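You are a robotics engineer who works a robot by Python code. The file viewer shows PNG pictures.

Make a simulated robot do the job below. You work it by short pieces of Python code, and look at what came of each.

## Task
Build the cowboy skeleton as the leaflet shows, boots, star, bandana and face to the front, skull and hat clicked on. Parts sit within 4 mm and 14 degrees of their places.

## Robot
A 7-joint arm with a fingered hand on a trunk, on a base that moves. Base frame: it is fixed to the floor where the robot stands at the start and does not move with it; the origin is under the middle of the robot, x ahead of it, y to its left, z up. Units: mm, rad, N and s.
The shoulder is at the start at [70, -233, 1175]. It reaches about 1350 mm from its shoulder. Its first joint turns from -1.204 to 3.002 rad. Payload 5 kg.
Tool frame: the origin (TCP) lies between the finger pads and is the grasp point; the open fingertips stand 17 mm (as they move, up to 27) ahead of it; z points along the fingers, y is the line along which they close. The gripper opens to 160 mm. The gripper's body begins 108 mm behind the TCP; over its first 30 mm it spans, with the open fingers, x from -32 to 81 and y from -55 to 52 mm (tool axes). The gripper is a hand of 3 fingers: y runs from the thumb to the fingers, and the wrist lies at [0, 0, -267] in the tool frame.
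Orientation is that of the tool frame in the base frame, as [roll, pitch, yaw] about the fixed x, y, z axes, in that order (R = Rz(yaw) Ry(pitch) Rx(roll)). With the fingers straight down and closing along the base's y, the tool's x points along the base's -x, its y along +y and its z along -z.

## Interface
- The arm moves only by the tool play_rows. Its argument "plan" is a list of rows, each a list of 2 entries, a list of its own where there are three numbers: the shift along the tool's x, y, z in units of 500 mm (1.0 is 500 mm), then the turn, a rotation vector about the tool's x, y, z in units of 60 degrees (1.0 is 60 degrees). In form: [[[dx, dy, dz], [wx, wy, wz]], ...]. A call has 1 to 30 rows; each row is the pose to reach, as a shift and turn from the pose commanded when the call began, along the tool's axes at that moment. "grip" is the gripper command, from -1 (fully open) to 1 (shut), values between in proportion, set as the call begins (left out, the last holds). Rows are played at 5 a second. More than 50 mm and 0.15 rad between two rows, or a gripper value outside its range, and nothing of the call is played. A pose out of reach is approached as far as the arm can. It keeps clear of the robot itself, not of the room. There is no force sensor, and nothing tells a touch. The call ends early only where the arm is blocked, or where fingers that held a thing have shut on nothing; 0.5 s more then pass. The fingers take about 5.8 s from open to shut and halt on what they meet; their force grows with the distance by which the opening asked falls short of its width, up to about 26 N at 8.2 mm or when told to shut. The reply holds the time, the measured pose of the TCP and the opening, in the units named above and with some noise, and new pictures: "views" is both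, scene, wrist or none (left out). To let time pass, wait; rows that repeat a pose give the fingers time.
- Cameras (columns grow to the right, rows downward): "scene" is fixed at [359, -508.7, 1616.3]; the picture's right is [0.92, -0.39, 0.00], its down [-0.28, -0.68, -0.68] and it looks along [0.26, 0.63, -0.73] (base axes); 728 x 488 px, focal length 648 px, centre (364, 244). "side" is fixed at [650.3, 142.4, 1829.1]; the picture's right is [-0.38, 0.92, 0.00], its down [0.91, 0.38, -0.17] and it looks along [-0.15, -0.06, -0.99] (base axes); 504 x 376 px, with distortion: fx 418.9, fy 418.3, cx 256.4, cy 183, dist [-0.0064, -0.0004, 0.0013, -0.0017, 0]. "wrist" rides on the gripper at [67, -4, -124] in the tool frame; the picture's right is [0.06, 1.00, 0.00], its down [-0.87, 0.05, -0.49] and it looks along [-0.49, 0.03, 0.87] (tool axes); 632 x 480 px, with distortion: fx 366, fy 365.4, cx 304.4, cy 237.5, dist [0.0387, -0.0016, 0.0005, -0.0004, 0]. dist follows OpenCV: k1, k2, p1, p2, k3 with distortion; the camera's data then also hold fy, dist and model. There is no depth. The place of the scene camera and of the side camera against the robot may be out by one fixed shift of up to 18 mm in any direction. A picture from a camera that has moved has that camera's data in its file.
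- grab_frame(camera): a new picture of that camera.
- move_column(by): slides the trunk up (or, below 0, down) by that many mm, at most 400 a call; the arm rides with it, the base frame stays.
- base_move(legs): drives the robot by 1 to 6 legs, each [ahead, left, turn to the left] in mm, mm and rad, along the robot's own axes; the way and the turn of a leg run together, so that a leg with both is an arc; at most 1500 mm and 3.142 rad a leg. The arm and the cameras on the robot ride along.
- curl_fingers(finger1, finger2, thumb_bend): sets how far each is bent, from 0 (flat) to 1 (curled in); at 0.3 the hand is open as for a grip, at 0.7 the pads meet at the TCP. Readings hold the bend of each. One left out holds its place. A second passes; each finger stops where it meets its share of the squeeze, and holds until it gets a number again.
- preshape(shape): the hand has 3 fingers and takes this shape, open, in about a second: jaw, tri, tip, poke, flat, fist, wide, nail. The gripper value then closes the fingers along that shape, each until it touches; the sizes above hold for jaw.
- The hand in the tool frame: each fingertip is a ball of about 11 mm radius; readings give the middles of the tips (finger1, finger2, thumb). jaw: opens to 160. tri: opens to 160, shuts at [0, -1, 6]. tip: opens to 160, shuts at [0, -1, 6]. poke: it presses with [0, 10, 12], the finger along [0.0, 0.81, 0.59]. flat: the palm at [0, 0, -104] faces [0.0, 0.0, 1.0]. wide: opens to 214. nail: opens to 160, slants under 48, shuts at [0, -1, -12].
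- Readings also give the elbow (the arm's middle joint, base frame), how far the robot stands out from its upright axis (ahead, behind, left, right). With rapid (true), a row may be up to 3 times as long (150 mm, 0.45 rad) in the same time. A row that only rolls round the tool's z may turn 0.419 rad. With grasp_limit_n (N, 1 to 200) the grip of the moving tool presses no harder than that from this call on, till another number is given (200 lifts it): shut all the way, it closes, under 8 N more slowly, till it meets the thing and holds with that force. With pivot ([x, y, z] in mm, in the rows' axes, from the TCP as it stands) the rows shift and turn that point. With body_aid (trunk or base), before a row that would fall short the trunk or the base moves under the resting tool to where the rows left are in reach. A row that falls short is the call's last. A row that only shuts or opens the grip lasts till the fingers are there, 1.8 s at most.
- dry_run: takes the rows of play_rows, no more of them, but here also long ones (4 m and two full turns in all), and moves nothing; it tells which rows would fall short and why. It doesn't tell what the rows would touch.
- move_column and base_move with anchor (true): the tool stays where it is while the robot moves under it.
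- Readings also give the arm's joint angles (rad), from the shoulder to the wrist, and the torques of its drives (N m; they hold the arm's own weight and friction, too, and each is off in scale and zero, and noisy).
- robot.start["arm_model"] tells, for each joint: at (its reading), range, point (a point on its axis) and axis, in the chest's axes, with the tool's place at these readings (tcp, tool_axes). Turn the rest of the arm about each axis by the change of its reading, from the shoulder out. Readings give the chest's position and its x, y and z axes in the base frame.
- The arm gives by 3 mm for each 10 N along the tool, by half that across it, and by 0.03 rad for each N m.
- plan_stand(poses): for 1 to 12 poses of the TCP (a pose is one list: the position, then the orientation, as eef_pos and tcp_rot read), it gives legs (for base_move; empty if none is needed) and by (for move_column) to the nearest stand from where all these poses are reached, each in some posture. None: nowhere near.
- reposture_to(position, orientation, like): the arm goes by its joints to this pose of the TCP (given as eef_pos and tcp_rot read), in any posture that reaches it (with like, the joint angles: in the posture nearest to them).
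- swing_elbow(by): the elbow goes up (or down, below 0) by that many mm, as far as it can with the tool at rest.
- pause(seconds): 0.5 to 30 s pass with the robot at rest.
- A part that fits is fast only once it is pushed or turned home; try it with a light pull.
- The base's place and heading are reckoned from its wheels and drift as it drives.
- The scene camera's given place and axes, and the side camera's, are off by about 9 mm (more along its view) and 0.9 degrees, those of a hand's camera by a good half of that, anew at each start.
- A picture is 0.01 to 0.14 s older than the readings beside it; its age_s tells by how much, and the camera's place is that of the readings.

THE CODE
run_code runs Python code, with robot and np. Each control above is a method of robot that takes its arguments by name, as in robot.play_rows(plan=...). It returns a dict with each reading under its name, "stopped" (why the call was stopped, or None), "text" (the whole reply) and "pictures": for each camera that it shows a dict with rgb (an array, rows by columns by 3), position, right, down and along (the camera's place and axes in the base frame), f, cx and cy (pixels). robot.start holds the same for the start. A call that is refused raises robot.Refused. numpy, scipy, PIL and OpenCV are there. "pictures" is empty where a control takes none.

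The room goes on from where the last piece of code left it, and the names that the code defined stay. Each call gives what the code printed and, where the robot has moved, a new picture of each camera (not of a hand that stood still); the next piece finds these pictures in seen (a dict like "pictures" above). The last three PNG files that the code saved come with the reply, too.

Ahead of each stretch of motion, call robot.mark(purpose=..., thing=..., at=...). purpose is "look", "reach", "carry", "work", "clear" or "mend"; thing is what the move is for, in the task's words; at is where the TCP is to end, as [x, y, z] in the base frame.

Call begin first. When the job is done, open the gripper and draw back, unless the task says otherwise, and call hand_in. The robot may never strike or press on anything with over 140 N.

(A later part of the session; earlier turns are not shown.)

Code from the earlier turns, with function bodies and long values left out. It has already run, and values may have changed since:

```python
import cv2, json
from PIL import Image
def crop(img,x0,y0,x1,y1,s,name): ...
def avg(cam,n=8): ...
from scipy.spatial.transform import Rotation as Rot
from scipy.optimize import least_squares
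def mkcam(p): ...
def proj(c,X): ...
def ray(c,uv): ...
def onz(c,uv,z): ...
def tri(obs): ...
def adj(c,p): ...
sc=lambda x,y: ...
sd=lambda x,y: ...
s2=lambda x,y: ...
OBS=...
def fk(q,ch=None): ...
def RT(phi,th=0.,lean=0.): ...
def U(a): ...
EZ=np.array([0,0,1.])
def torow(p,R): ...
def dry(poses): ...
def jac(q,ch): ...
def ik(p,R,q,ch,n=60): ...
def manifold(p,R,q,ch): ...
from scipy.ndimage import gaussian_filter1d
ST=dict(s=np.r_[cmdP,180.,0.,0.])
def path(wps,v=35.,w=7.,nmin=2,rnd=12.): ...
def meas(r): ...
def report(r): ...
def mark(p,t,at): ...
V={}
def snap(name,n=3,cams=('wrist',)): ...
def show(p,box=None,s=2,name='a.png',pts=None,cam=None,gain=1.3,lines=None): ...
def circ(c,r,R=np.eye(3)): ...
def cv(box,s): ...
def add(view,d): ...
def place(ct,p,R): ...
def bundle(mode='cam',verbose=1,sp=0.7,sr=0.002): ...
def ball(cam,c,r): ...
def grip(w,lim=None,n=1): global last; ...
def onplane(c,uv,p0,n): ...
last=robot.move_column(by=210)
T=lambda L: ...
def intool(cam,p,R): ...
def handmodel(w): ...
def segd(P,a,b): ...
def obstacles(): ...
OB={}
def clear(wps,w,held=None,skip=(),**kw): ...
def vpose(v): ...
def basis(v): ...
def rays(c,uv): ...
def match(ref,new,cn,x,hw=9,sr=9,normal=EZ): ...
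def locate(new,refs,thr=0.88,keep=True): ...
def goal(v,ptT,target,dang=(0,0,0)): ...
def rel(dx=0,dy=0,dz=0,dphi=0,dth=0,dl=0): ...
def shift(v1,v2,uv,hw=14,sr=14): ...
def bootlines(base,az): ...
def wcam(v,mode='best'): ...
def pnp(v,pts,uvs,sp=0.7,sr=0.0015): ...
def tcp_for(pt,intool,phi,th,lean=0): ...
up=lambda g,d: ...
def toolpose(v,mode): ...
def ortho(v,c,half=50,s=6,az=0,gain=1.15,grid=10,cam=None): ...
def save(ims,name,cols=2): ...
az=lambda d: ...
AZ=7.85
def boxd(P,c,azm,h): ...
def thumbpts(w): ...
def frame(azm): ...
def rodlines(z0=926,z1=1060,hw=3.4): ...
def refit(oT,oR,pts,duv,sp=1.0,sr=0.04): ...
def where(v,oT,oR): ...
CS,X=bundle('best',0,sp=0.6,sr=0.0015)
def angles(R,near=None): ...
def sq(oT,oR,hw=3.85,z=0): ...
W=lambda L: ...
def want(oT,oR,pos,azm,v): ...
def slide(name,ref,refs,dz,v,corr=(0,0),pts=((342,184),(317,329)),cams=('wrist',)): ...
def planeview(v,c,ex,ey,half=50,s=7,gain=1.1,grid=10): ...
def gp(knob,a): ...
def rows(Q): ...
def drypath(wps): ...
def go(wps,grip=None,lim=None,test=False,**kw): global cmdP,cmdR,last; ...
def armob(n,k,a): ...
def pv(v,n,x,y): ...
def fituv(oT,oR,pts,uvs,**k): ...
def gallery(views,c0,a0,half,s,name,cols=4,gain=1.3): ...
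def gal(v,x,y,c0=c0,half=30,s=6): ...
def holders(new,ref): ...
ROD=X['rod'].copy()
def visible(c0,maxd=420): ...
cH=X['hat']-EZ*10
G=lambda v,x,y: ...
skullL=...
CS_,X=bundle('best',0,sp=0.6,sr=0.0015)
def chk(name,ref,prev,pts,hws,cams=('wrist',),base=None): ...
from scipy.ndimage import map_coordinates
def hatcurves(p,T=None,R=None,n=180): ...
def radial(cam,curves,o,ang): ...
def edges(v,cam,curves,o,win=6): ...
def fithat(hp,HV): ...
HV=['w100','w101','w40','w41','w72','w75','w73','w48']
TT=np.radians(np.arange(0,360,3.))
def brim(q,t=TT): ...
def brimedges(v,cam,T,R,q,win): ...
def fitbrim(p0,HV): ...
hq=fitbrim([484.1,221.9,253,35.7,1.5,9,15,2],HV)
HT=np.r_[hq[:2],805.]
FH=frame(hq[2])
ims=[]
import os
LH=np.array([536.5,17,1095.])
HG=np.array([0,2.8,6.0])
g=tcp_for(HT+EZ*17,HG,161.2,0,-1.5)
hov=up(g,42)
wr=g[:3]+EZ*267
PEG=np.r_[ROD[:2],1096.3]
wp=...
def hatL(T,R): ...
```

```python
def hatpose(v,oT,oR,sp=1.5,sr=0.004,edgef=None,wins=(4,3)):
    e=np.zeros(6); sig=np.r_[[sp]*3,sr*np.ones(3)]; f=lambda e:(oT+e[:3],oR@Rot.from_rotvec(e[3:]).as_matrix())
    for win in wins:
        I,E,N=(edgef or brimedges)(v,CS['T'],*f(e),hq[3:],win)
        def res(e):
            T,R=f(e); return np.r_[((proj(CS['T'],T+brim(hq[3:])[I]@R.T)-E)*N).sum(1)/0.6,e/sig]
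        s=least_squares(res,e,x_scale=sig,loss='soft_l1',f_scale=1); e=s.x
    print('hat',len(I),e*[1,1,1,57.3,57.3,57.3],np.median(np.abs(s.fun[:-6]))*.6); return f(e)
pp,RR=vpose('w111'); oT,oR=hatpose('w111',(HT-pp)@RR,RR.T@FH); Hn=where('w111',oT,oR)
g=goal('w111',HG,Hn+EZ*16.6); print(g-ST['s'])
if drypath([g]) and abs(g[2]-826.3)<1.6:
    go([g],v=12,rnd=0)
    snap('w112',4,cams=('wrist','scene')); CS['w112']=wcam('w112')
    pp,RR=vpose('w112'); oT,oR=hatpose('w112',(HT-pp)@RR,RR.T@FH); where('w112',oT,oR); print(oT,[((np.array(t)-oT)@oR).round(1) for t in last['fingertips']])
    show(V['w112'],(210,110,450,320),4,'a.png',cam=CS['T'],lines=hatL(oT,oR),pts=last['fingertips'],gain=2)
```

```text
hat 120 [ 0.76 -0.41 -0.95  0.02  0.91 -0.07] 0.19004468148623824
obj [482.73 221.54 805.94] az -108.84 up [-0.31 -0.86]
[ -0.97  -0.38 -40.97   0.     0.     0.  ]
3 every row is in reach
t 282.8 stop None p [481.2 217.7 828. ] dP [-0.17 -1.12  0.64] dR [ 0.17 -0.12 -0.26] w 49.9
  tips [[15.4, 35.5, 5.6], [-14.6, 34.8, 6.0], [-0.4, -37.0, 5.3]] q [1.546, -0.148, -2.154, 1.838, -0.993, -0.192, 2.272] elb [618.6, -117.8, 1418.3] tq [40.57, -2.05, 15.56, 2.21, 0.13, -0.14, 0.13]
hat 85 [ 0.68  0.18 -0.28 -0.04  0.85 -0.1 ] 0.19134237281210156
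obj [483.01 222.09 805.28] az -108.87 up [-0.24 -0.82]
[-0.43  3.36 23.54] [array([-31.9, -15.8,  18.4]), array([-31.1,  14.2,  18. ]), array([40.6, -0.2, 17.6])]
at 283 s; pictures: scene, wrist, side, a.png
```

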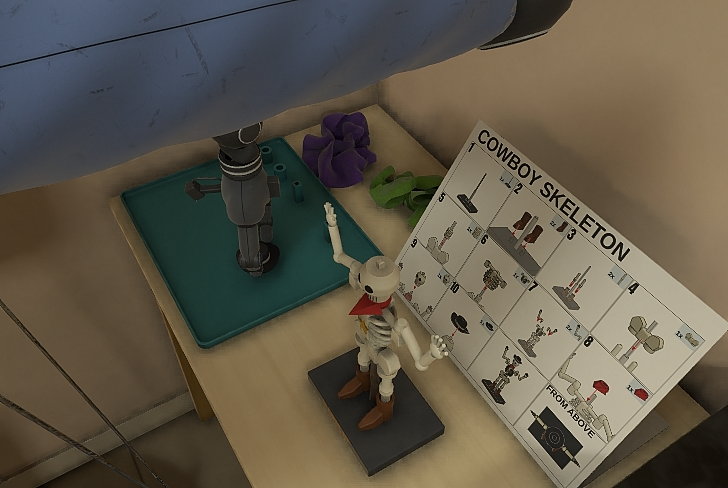

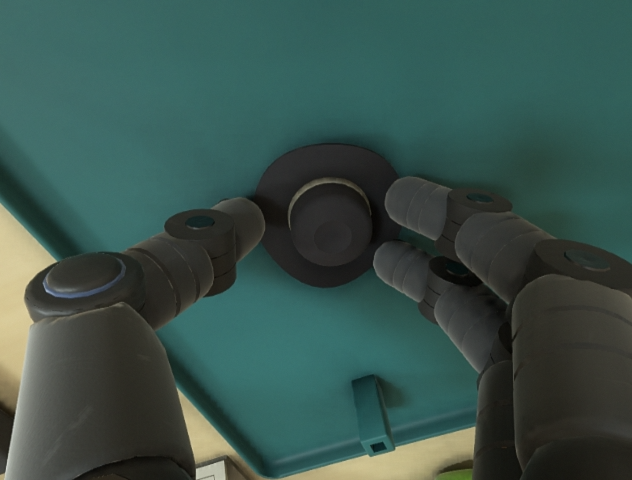

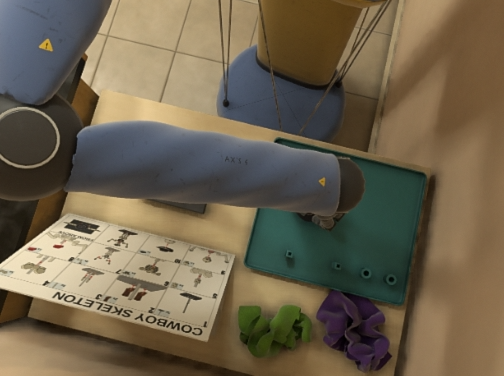

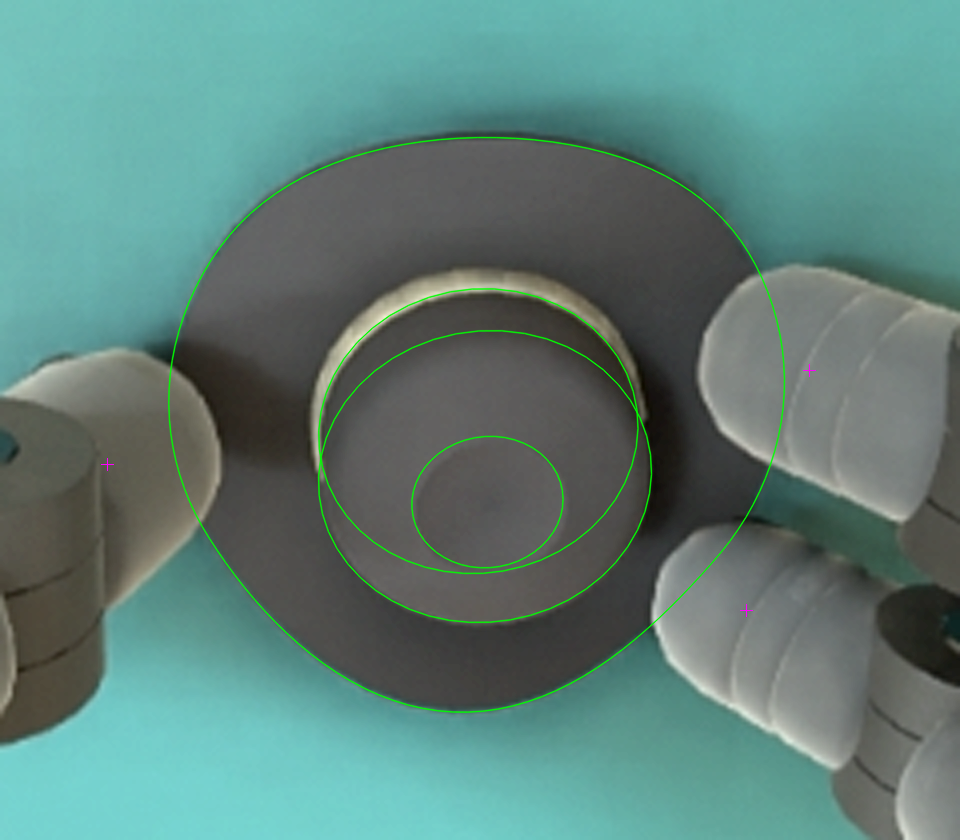

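```python
fT,fR=hatpose('w112',oT,oR,sr=0.03)          # free fit (carries the edge bias)
oT,oR=hatpose('w112',(HT-pp)@RR,RR.T@FH,sp=0.6,sr=0.0005); where('w112',oT,oR)
dTb,dRb=(oT-fT)@fR,fR.T@oR
grip(0,10,n=2)
snap('w113',4,cams=('wrist','scene')); CS['w113']=wcam('w113')
f2,fR2=hatpose('w113',fT,fR,sr=0.03); print([shift('w112','w113',q,hw=h) for q,h in [((330,183),14),((377,445),12)]])
print([((np.array(t)-oT)@oR).round(1) for t in last['fingertips']])
show(V['w113'],(210,110,450,320),4,'a.png',cam=CS['T'],lines=hatL(oT,oR),pts=last['fingertips'],gain=2)
```

```text
hat 85 [ 0.18  0.   -0.27 -0.24  0.66 -0.83] 0.2821299528997813
hat 85 [ 0.7   0.21 -0.31 -0.    0.01 -0.  ] 0.3211064189208502
obj [482.99 222.12 805.32] az -108.77 up [-0.   -0.01]
t 284.6 stop None p [481.  217.8 828.1] dP [-0.37 -1.02  0.74] dR [ 0.17 -0.12 -0.26] w 27.7
  tips [[15.8, 23.2, 5.5], [-15.0, 25.0, 6.2], [0.5, -24.0, 4.2]] q [1.546, -0.148, -2.154, 1.838, -0.995, -0.192, 2.272] elb [618.6, -117.8, 1418.3] tq [40.81, -2.32, 16.32, 2.04, 0.15, 0.02, 0.15]
  bend [0.64, 0.63, 0.64]
hat 76 [-0.99 -1.02  0.03  0.66  0.18  0.24] 0.29510742727056005
[(array([-2.5,  1.5]), 0.98), (array([0. , 0.5]), 1.0)]
[array([-19.4, -16.1,  18.6]), array([-21. ,  14.7,  17.9]), array([27.9, -1.1, 18.5])]
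at 285 s; pictures: scene, wrist, side, a.png
```

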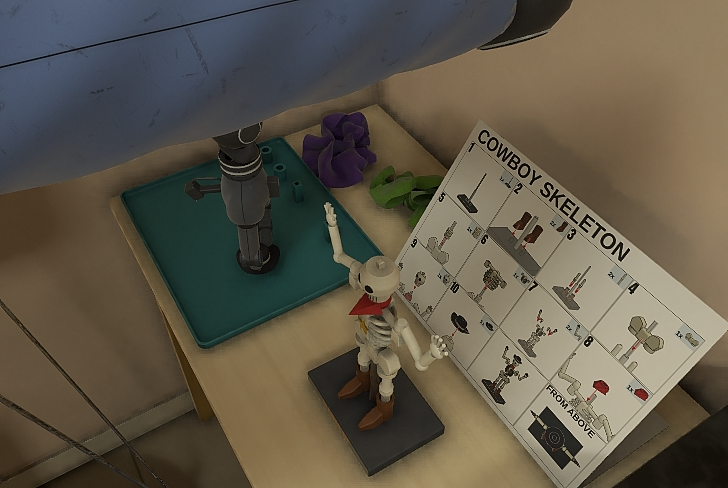

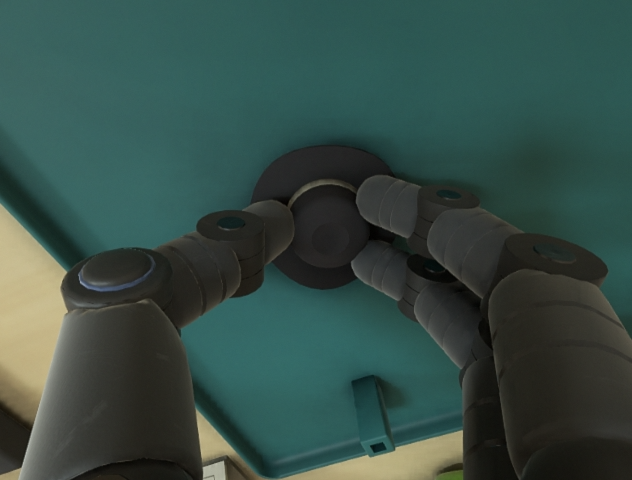

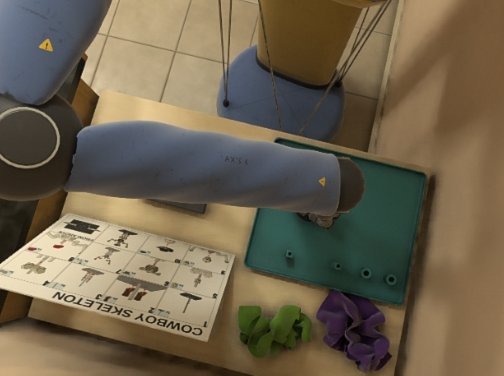

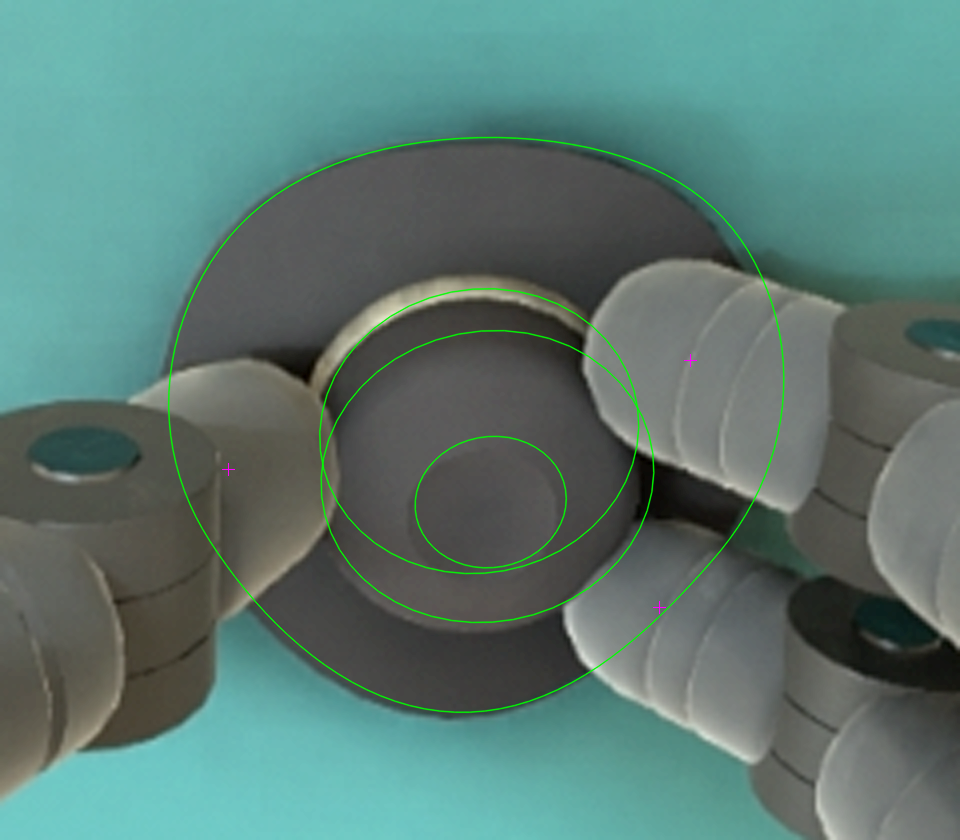

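```python
pl=tcp_for(PEG,oT,277.85,0,-1.5); mark('carry','hat',pl)
go([rel(0,-3,24)],v=9,rnd=0)
snap('w114',4); CS['w114']=wcam('w114')
f3,fR3=hatpose('w114',f2,fR2,sr=0.03); sh=shift('w113','w114',(328,184),hw=14); print(sh)
hov=tcp_for(PEG+EZ*8.8,[31,2.5,56],277.85,0,-1.5)
wp=[np.r_[470,160,980,195,0,-1.5],np.r_[470,40,1150,250,0,-1.5],np.r_[520,-45,1168,274,0,-1.5],hov]
held=np.array([np.r_[oT+oR@(U(a)*30+EZ*5),7] for a in range(0,360,20)]+[np.r_[oT+oR@(EZ*12),14]])
OB.pop('hatT',None); clear(wp,28,held=held,v=35,rnd=18)
show(V['w114'],(210,110,450,320),4,'a.png',cam=CS['T'],lines=hatL(f3,fR3),gain=2)
if np.abs(sh[0]).max()<1.6 and drypath(wp+[up(pl,15),pl]):
    go(wp,v=35,rnd=18)
    snap('w115',4,cams=('wrist','scene','side')); locate('w115',{'w43':['c2','c4','c1','c3']},keep=False); print(shift('w114','w115',(328,184),hw=14))
    pp,RR=vpose('w115')
    show(V['w115'],(220,60,440,310),5,'b.png',cam=CS['w115'],lines=[W(l) for l in hatL(f3,fR3)]+skullL(PEG,frame(187.85))[:4],gain=1.1)
    show(V['w115_S'],(320,190,440,320),8,'c.png',gain=1.5)
```

```text
t 286.1 stop None p [480.9 215.3 854. ] dP [-0.47 -0.52  2.64] dR [ 0.17 -0.12 -0.26] w 27.7
  tips [[15.8, 23.2, 5.5], [-15.0, 25.0, 6.2], [0.5, -24.0, 4.2]] q [1.574, -0.134, -2.126, 1.871, -1.016, -0.178, 2.29] elb [623.2, -125.7, 1435.5] tq [40.47, -0.25, 15.88, 1.62, 0.11, -0.07, 0.19]
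hat 76 [-0.67 -0.01  1.56  1.79 -0.08  0.34] 0.14154189050749078
(array([0., 0.]), 1.0)
{'aLh': (np.float64(38.5), 0.78, [-11.0, -25.0, 18.0]), 'aLh2': (np.float64(33.1), 0.47, [0.0, -57.0, -52.0]), 'skull': (np.float64(29.3), 0.99, [29.0, 9.0, 19.0]), 'peg': (np.float64(27.4), 0.99, [29.0, -2.0, 18.0])}
19 every row is in reach
t 291.0 stop None p [ 551.3  -69.5 1161.1] dP [-1.3   0.56  1.68] dR [ 0.13 -0.07 -0.07] w 27.7
  tips [[15.8, 23.2, 5.5], [-15.0, 25.0, 6.2], [0.5, -24.0, 4.2]] q [2.171, 0.433, -2.129, 2.285, -1.014, 0.257, 0.056] elb [513.7, -439.8, 1735.3] tq [37.51, -4.04, 14.05, -4.82, 0.11, 0.06, 0.25]
[('c2', 0.99), ('c4', 0.0), ('c1', 0.68), ('c3', 0.0)]
pnp [ 0.1  -0.59 -0.15 -0.05 -0.01 -0.01] [[0.0, -0.2]]
(array([0.25, 0.  ]), 0.95)
at 291 s; pictures: scene, wrist, side, a.png, b.png, c.png
```

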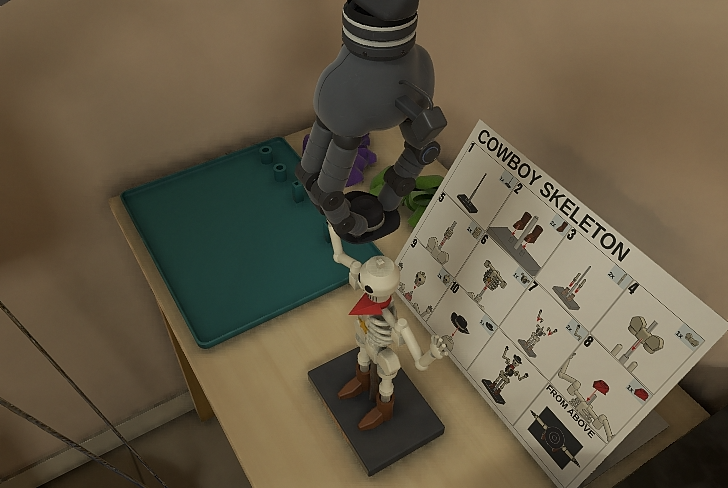

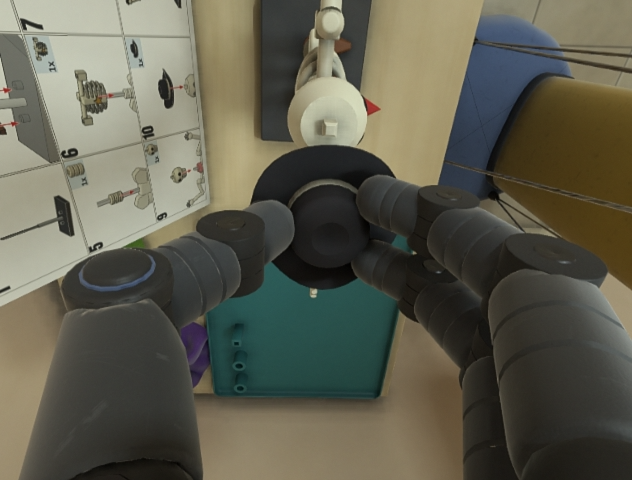

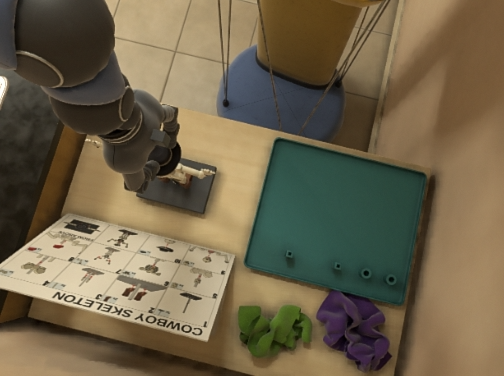

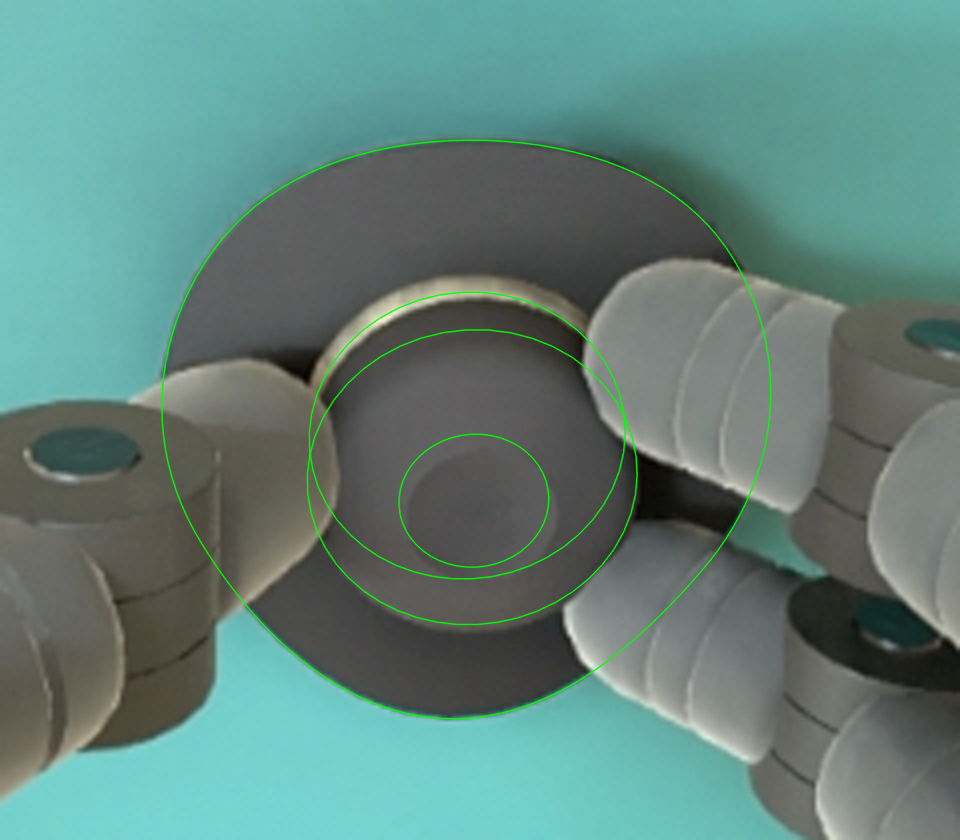

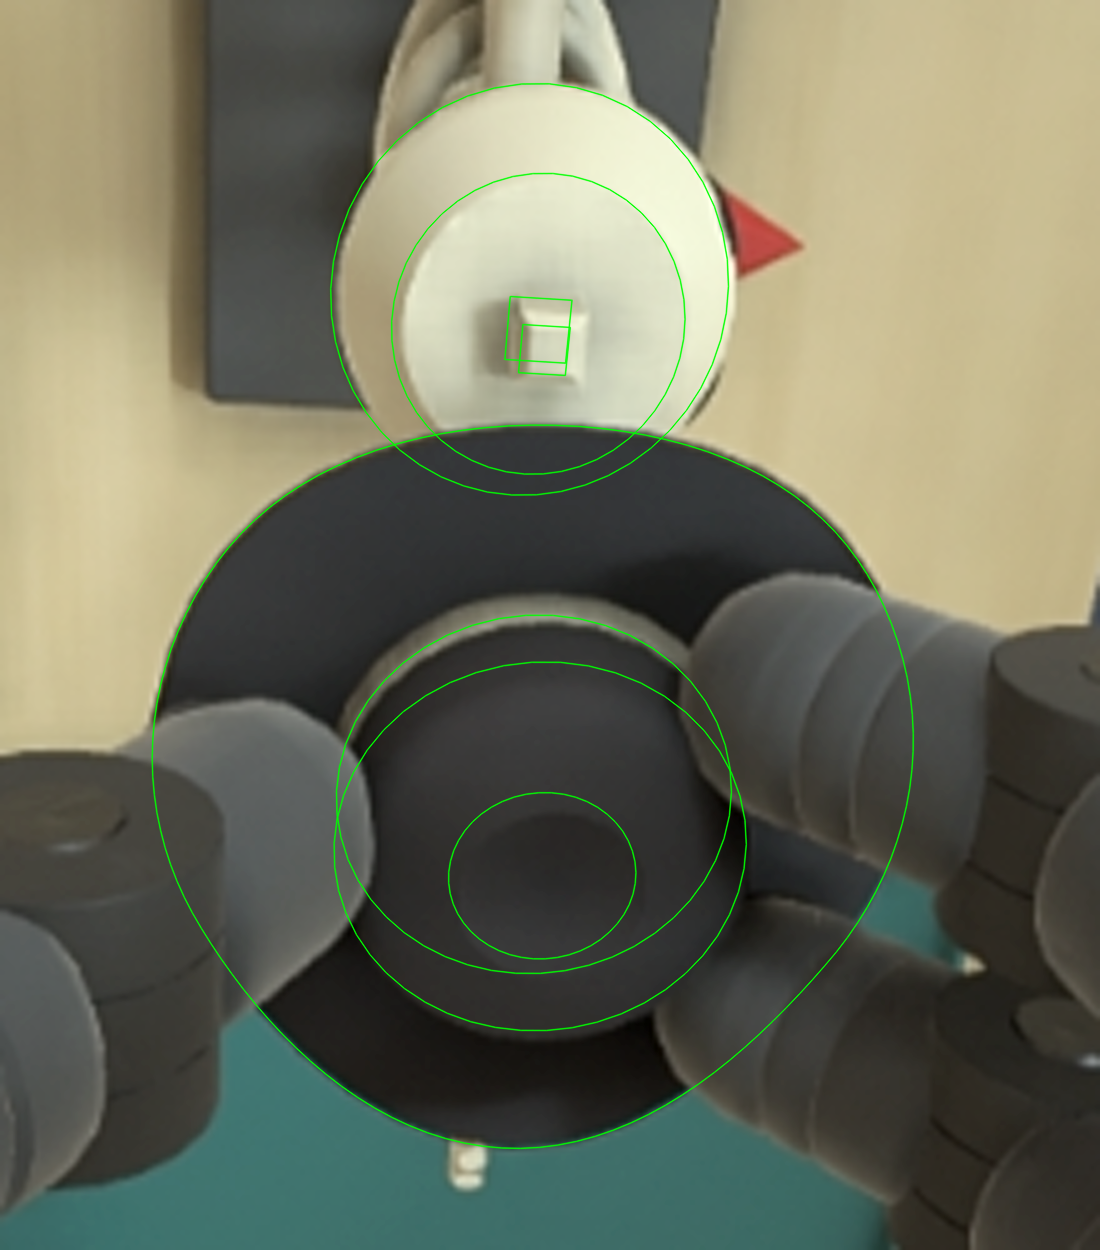

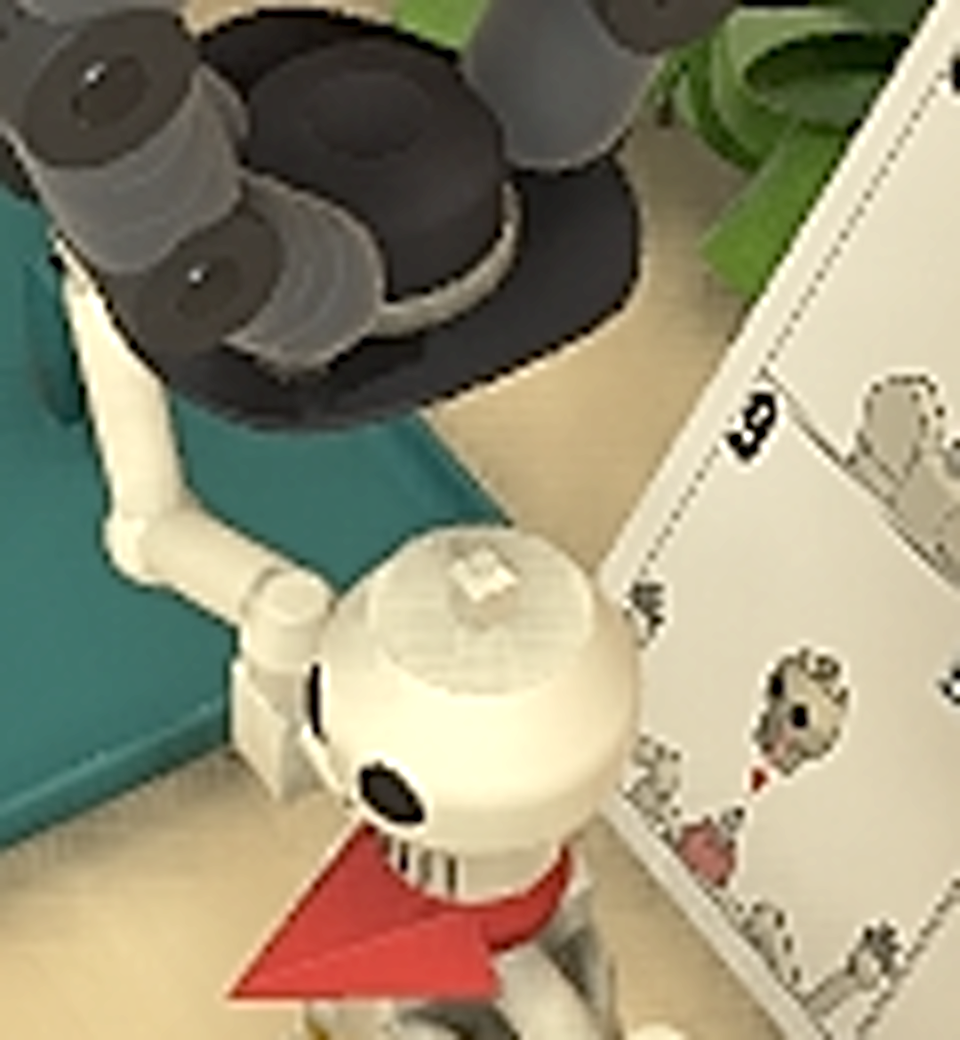

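```python
bp=oR.T@np.array([18.3,0,0]); bp[2]=5
oT,oR=refit(oT,oR,[bp,[0,0,21.7]],[(-2.3,1.5),(-1.7,1.7)],sp=0.8,sr=0.008)
add('w115',{'peg':cv((220,60),5)(552,349),'c2':tuple(match('w43','w115',CS['w115'],X['c2'])[0])}); add('w110',{'peg':cv((260,60),6)(394,832)}); add('S',{'peg':cv((320,190),8)(484,571)})
CS_,X_=bundle('best',0,sp=0.6,sr=0.0015); CS.update(CS_); X.update(X_)
print(X['peg'],X['rod'],[(k,(proj(CS[k],X['peg'])[0]-uv).round(1).tolist()) for k,uv in OBS['peg'].items()])
PEGT=onz(CS['w115'],OBS['peg']['w115'],(X['peg'][2]+1105.1)/2); print(PEGT)
where('w115',oT,oR); pp,RR=vpose('w115')
show(V['w115_S'],(320,180,420,280),9,'a.png',gain=1.8,cam=CS['S'],lines=[W(l) for l in hatL(oT,oR)]+[sq(PEGT,frame(AZ),2.4)])
t=want(oT,oR,PEGT+EZ*3,7.85,'w115'); print(t-ST['s'])
go([up(t,8),t],v=9,rnd=3)
snap('w116',4,cams=('wrist','scene')); locate('w116',{'w115':['c2','c4','c1','c3']},keep=False)
print(where('w116',oT,oR)-PEGT); pp,RR=vpose('w116')
show(V['w116_S'],(330,205,430,325),8,'b.png',gain=1.8,cam=CS['S'],lines=[W(l) for l in hatL(oT,oR)]+[sq(PEGT,frame(AZ),2.4)])
show(V['w116'],(220,40,440,310),4,'c.png',cam=CS['w116'],lines=[W(l) for l in hatL(oT,oR)]+skullL(PEGT-EZ*8.8,frame(187.85))[1:3],gain=1.3)
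```

```text
refit [-0.63 -0.8  -0.36 -0.05 -0.19  0.32] [ 0.2  0.  -0.1 -0.1]
best cost 102.31265768596838
[ 552.73 -101.79 1105.73] [ 553.21 -101.67 1066.97] [('w115', [-0.1, -0.0]), ('w110', [-0.1, -0.1]), ('S', [-0.1, -0.2])]
[ 552.64 -101.73 1105.41]
obj [ 549.23  -69.67 1137.76] az 8.38 up [-0.46 -0.01]
[  3.59 -32.08 -29.37  -0.53   0.05  -0.46]
t 293.3 stop None p [ 555.8 -102.3 1131.1] dP [-0.39 -0.17  1.06] dR [ 0.1  -0.25  0.05] w 27.7
  tips [[15.8, 23.2, 5.5], [-15.0, 25.0, 6.2], [0.5, -24.0, 4.2]] q [2.142, 0.478, -2.183, 2.292, -1.009, 0.204, 0.005] elb [513.2, -463.6, 1711.1] tq [38.08, -4.79, 14.42, -2.88, 0.23, 0.01, 0.17]
[('c2', 0.81), ('c4', 0.97), ('c1', 0.91), ('c3', 0.86)]
pnp [ 0.73 -1.07  0.79 -0.07 -0.04 -0.06] [[0.6, -6.9], [-8.6, 9.3]]
obj [ 553.53 -102.63 1108.93] az 7.92 up [-0.22  0.05]
[ 0.9  -0.91  3.52]
at 293 s; pictures: scene, wrist, side, a.png, b.png, c.png
```

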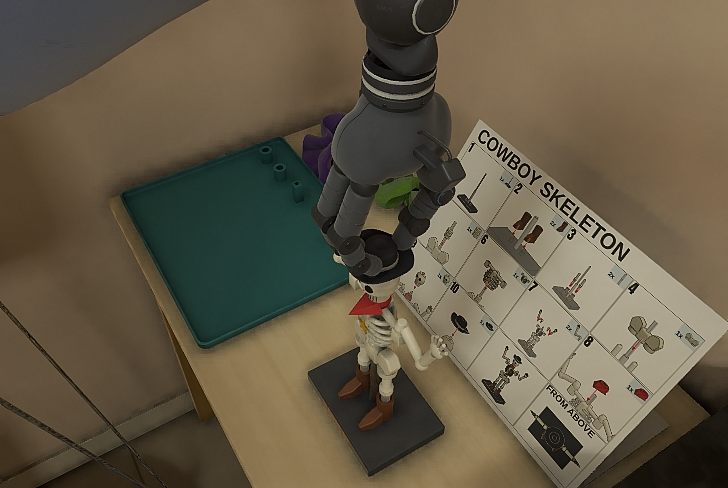

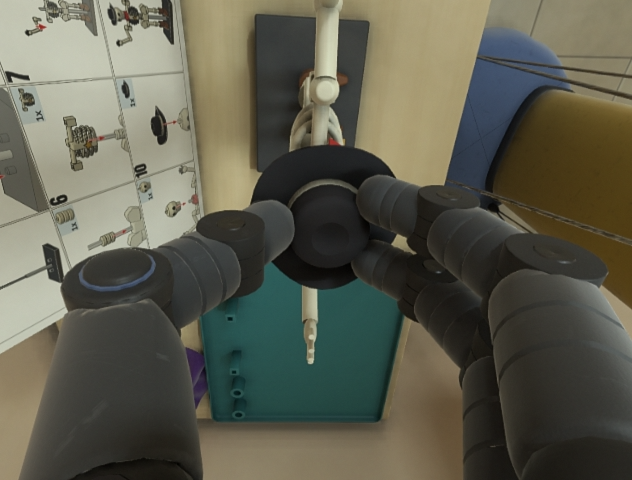

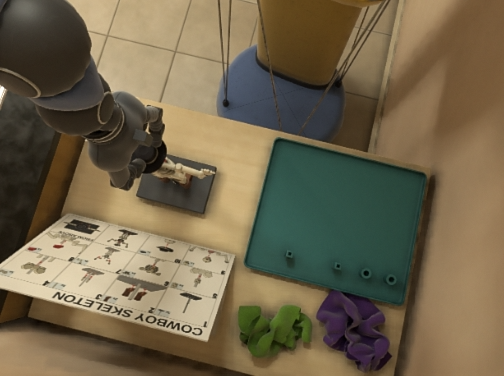

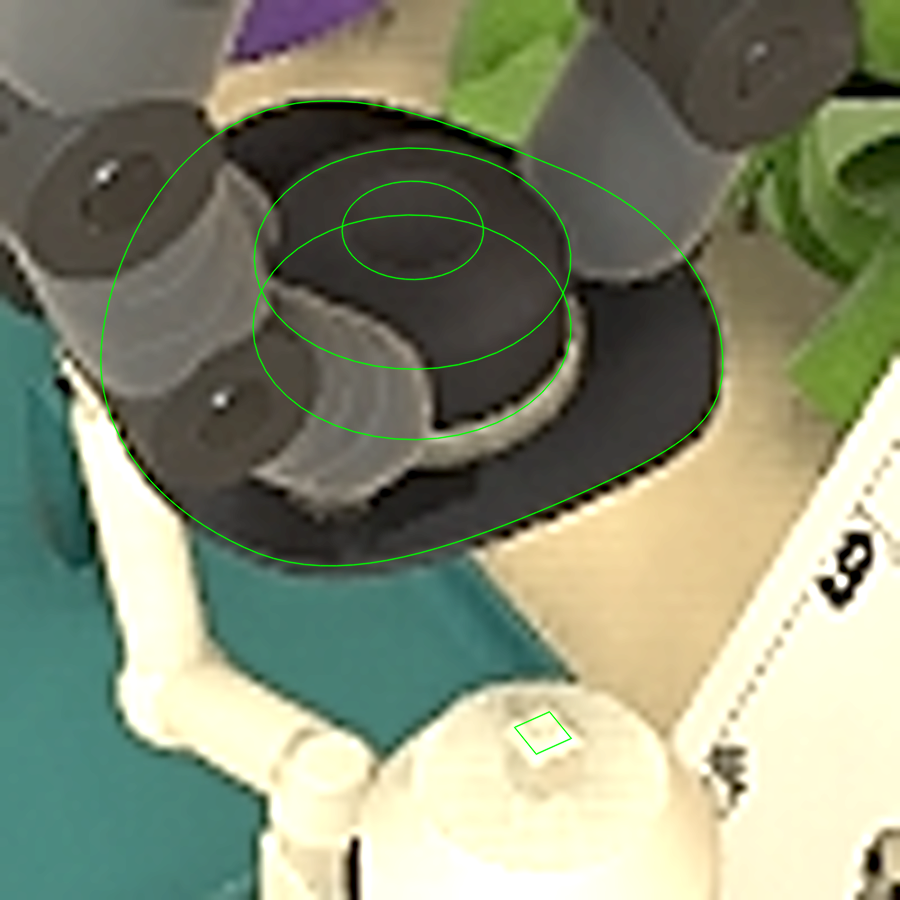

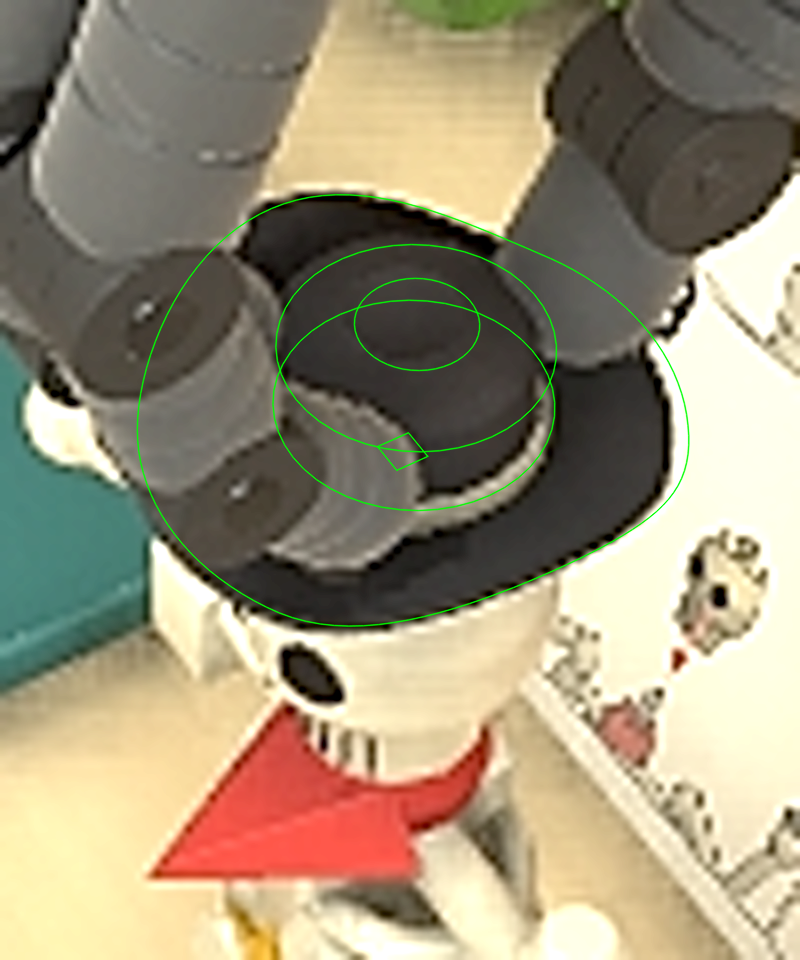

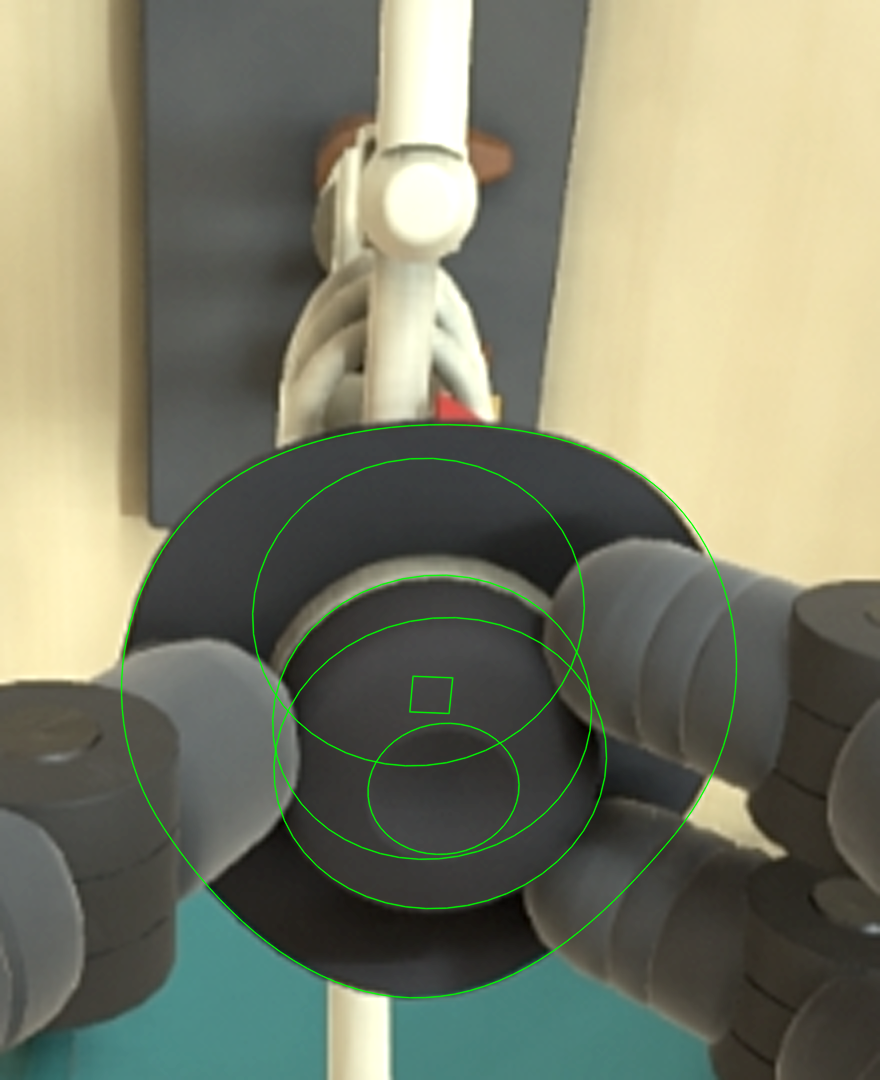

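```python
X['kR']=onz(CS['w115'],(331.5,23),1052.3); print(X['kR'])
cn=wcam('w116'); P=[];UV=[]
for ref,n,hw in [('w65','c3',8),('w110','c4',8),('w115','kR',11)]:
    uv,s=match(ref,'w116',cn,X[n],hw=hw); print(n,s,uv-proj(cn,X[n])[0])
    if s>.85: P.append(X[n]);UV.append(uv)
pnp('w116',P,UV,sp=1.0)
print(where('w116',oT,oR)-PEGT); pp,RR=vpose('w116')
show(V['w116_S'],(330,205,430,325),8,'b.png',gain=1.5,cam=CS['S'],lines=[W(l) for l in hatL(oT,oR)[:2]]+[sq(PEGT,frame(AZ),2.4)])
```

```text
[ 558.98 -147.85 1052.3 ]
c3 0.97468466 [-0.33 -0.67]
c4 0.9887843 [-0.67  0.  ]
kR 0.95805824 [-1.67 -0.33]
pnp [-0.87 -0.03  0.25  0.03 -0.03  0.03] [[-0.3, 0.4], [0.0, -0.2], [0.2, -0.0]]
obj [ 551.93 -101.56 1108.39] az 8.01 up [-0.2  -0.05]
[-0.71  0.16  2.98]
at 293 s; pictures: b.png
```

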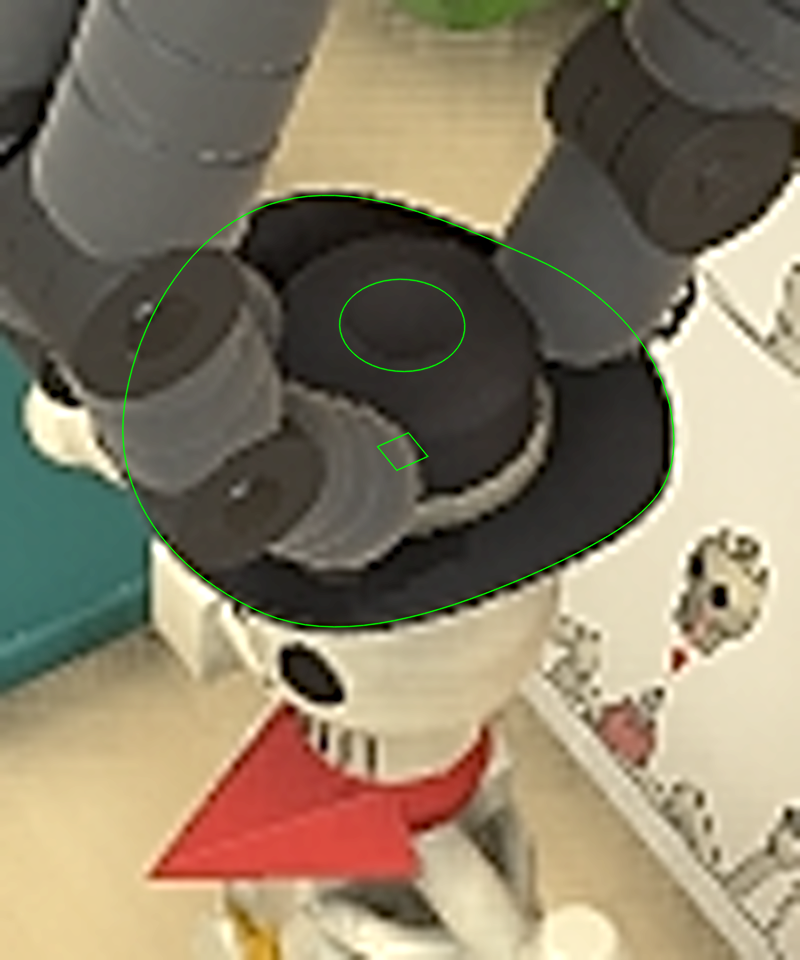

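```python
REFS=[('c4',8),('c3',8),('kR',11)]; HP=[(328,184),(322,286)]
go([rel(0.9,-0.3,-2.5),rel(0.9,-0.3,-9)],v=2,rnd=0)
e,sh=chk('w117','w116','w116',HP,(14,6),cams=('wrist','scene')); print(e+ROD-PEGT); pp,RR=vpose('w117')
show(V['w117_S'],(330,205,430,325),8,'b.png',gain=1.5,cam=CS['S'],lines=[W(l) for l in hatL(oT,oR)[:2]])
```

```text
t 294.9 stop None p [ 556.2 -102.  1123.8] dP [-0.89  0.43  2.76] dR [ 0.03 -0.2   0.06] w 27.7
  tips [[15.8, 23.2, 5.5], [-15.0, 25.0, 6.2], [0.5, -24.0, 4.2]] q [2.133, 0.473, -2.197, 2.288, -0.998, 0.188, 0.002] elb [514.5, -464.8, 1706.8] tq [37.47, -5.4, 14.33, -2.93, 0.15, -0.18, 0.25]
pnp [-0.61 -0.03 -0.66  0.04 -0.05  0.  ] [[-0.1, 0.0], [-0.0, 0.0], [0.1, -0.0]]
obj [ 552.8  -101.74 1099.31] az 7.98 up [-0.18 -0.  ]
  e [-0.41 -0.13 32.37] tool-cmd [-0.91  0.06  1.33] [(array([0., 0.]), 1.0), (array([1.25, 0.  ]), 1.0)]
[ 0.16 -0.01 -6.1 ]
at 295 s; pictures: scene, wrist, side, b.png
```

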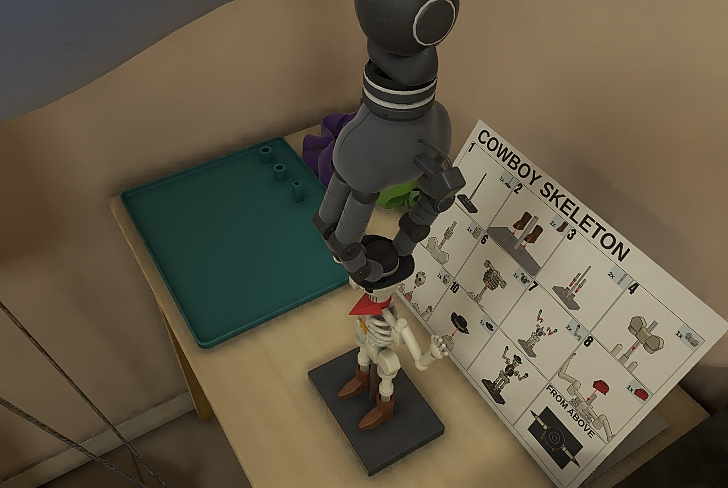

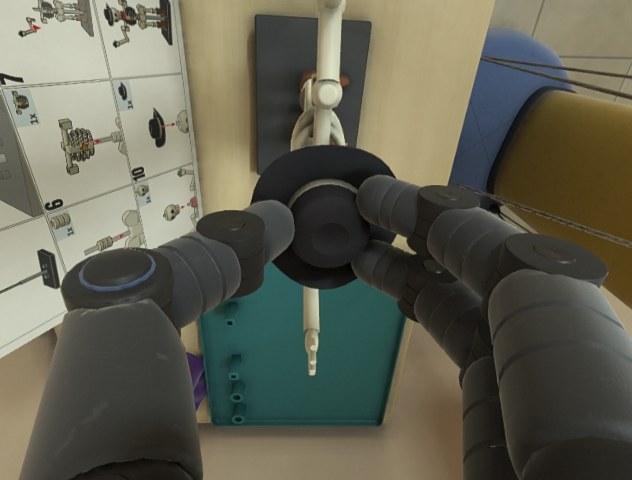

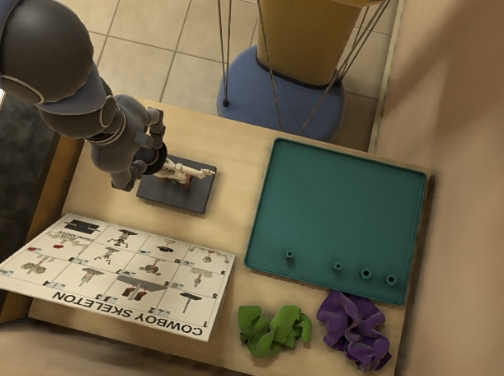

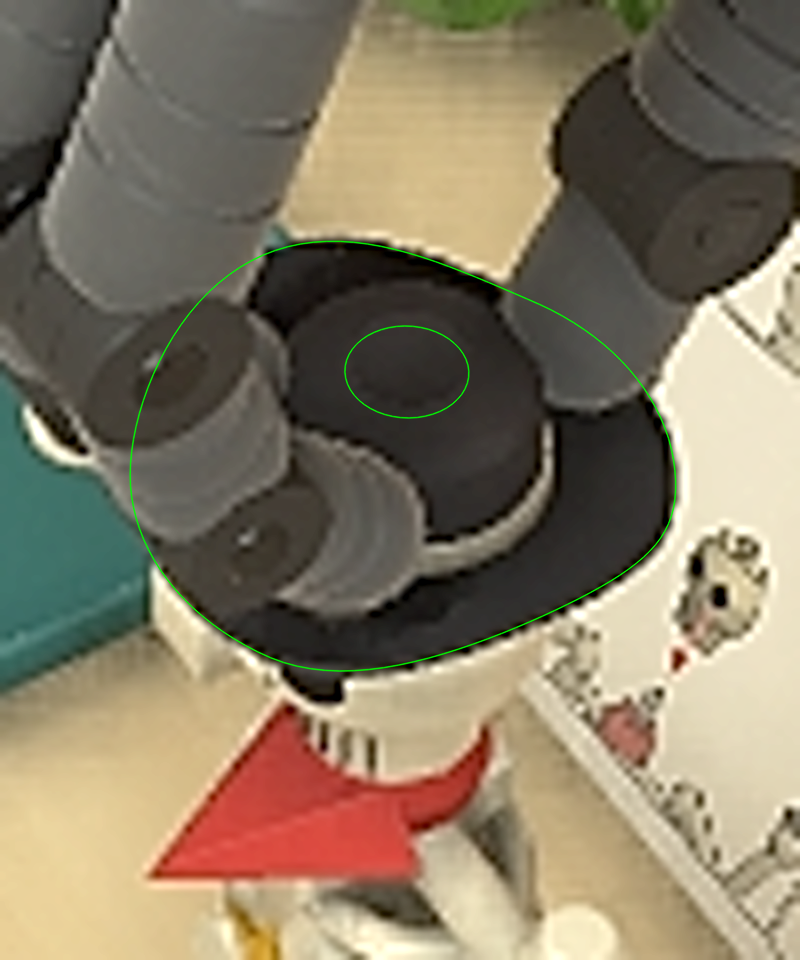

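```python
z0=ST['s'][2]-3.0; mark('work','hat',rel(0,0,-3))
go([rel(0,0,-11.5)],v=1.6,rnd=0,lim=20,grip=0)
e,sh=chk('w118','w116','w117',HP,(14,6),cams=('wrist','scene')); print(e+ROD-PEGT); pp,RR=vpose('w118')
show(V['w118_S'],(330,205,430,325),8,'b.png',gain=1.5,cam=CS['S'],lines=hatL(PEGT-EZ*8.8,frame(7.85))[:2])
```

```text
t 297.1 stop None p [ 556.3 -103.3 1119.3] dP [-0.79 -0.87  9.76] dR [-0.09 -0.16  0.17] w 27.8
  tips [[15.0, 21.5, 5.1], [-15.1, 26.0, 4.9], [-0.7, -21.9, 4.4]] q [2.124, 0.471, -2.197, 2.279, -1.0, 0.187, -0.003] elb [521.3, -464.0, 1701.8] tq [27.03, -7.73, 9.21, -1.85, 1.39, -1.08, 0.17]
pnp [-0.68  0.77  2.41  0.04 -0.01  0.  ] [[0.2, 0.1], [-0.3, 0.1], [0.0, -0.1]]
obj [ 552.77 -101.41 1094.82] az 8.1 up [-0.09  0.12]
  e [-0.44  0.2  27.88] tool-cmd [-0.9   0.44  8.34] [(array([2.25, 1.25]), 0.98), (array([1.25, 1.75]), 1.0)]
[  0.13   0.31 -10.59]
at 297 s; pictures: scene, wrist, side, b.png
```

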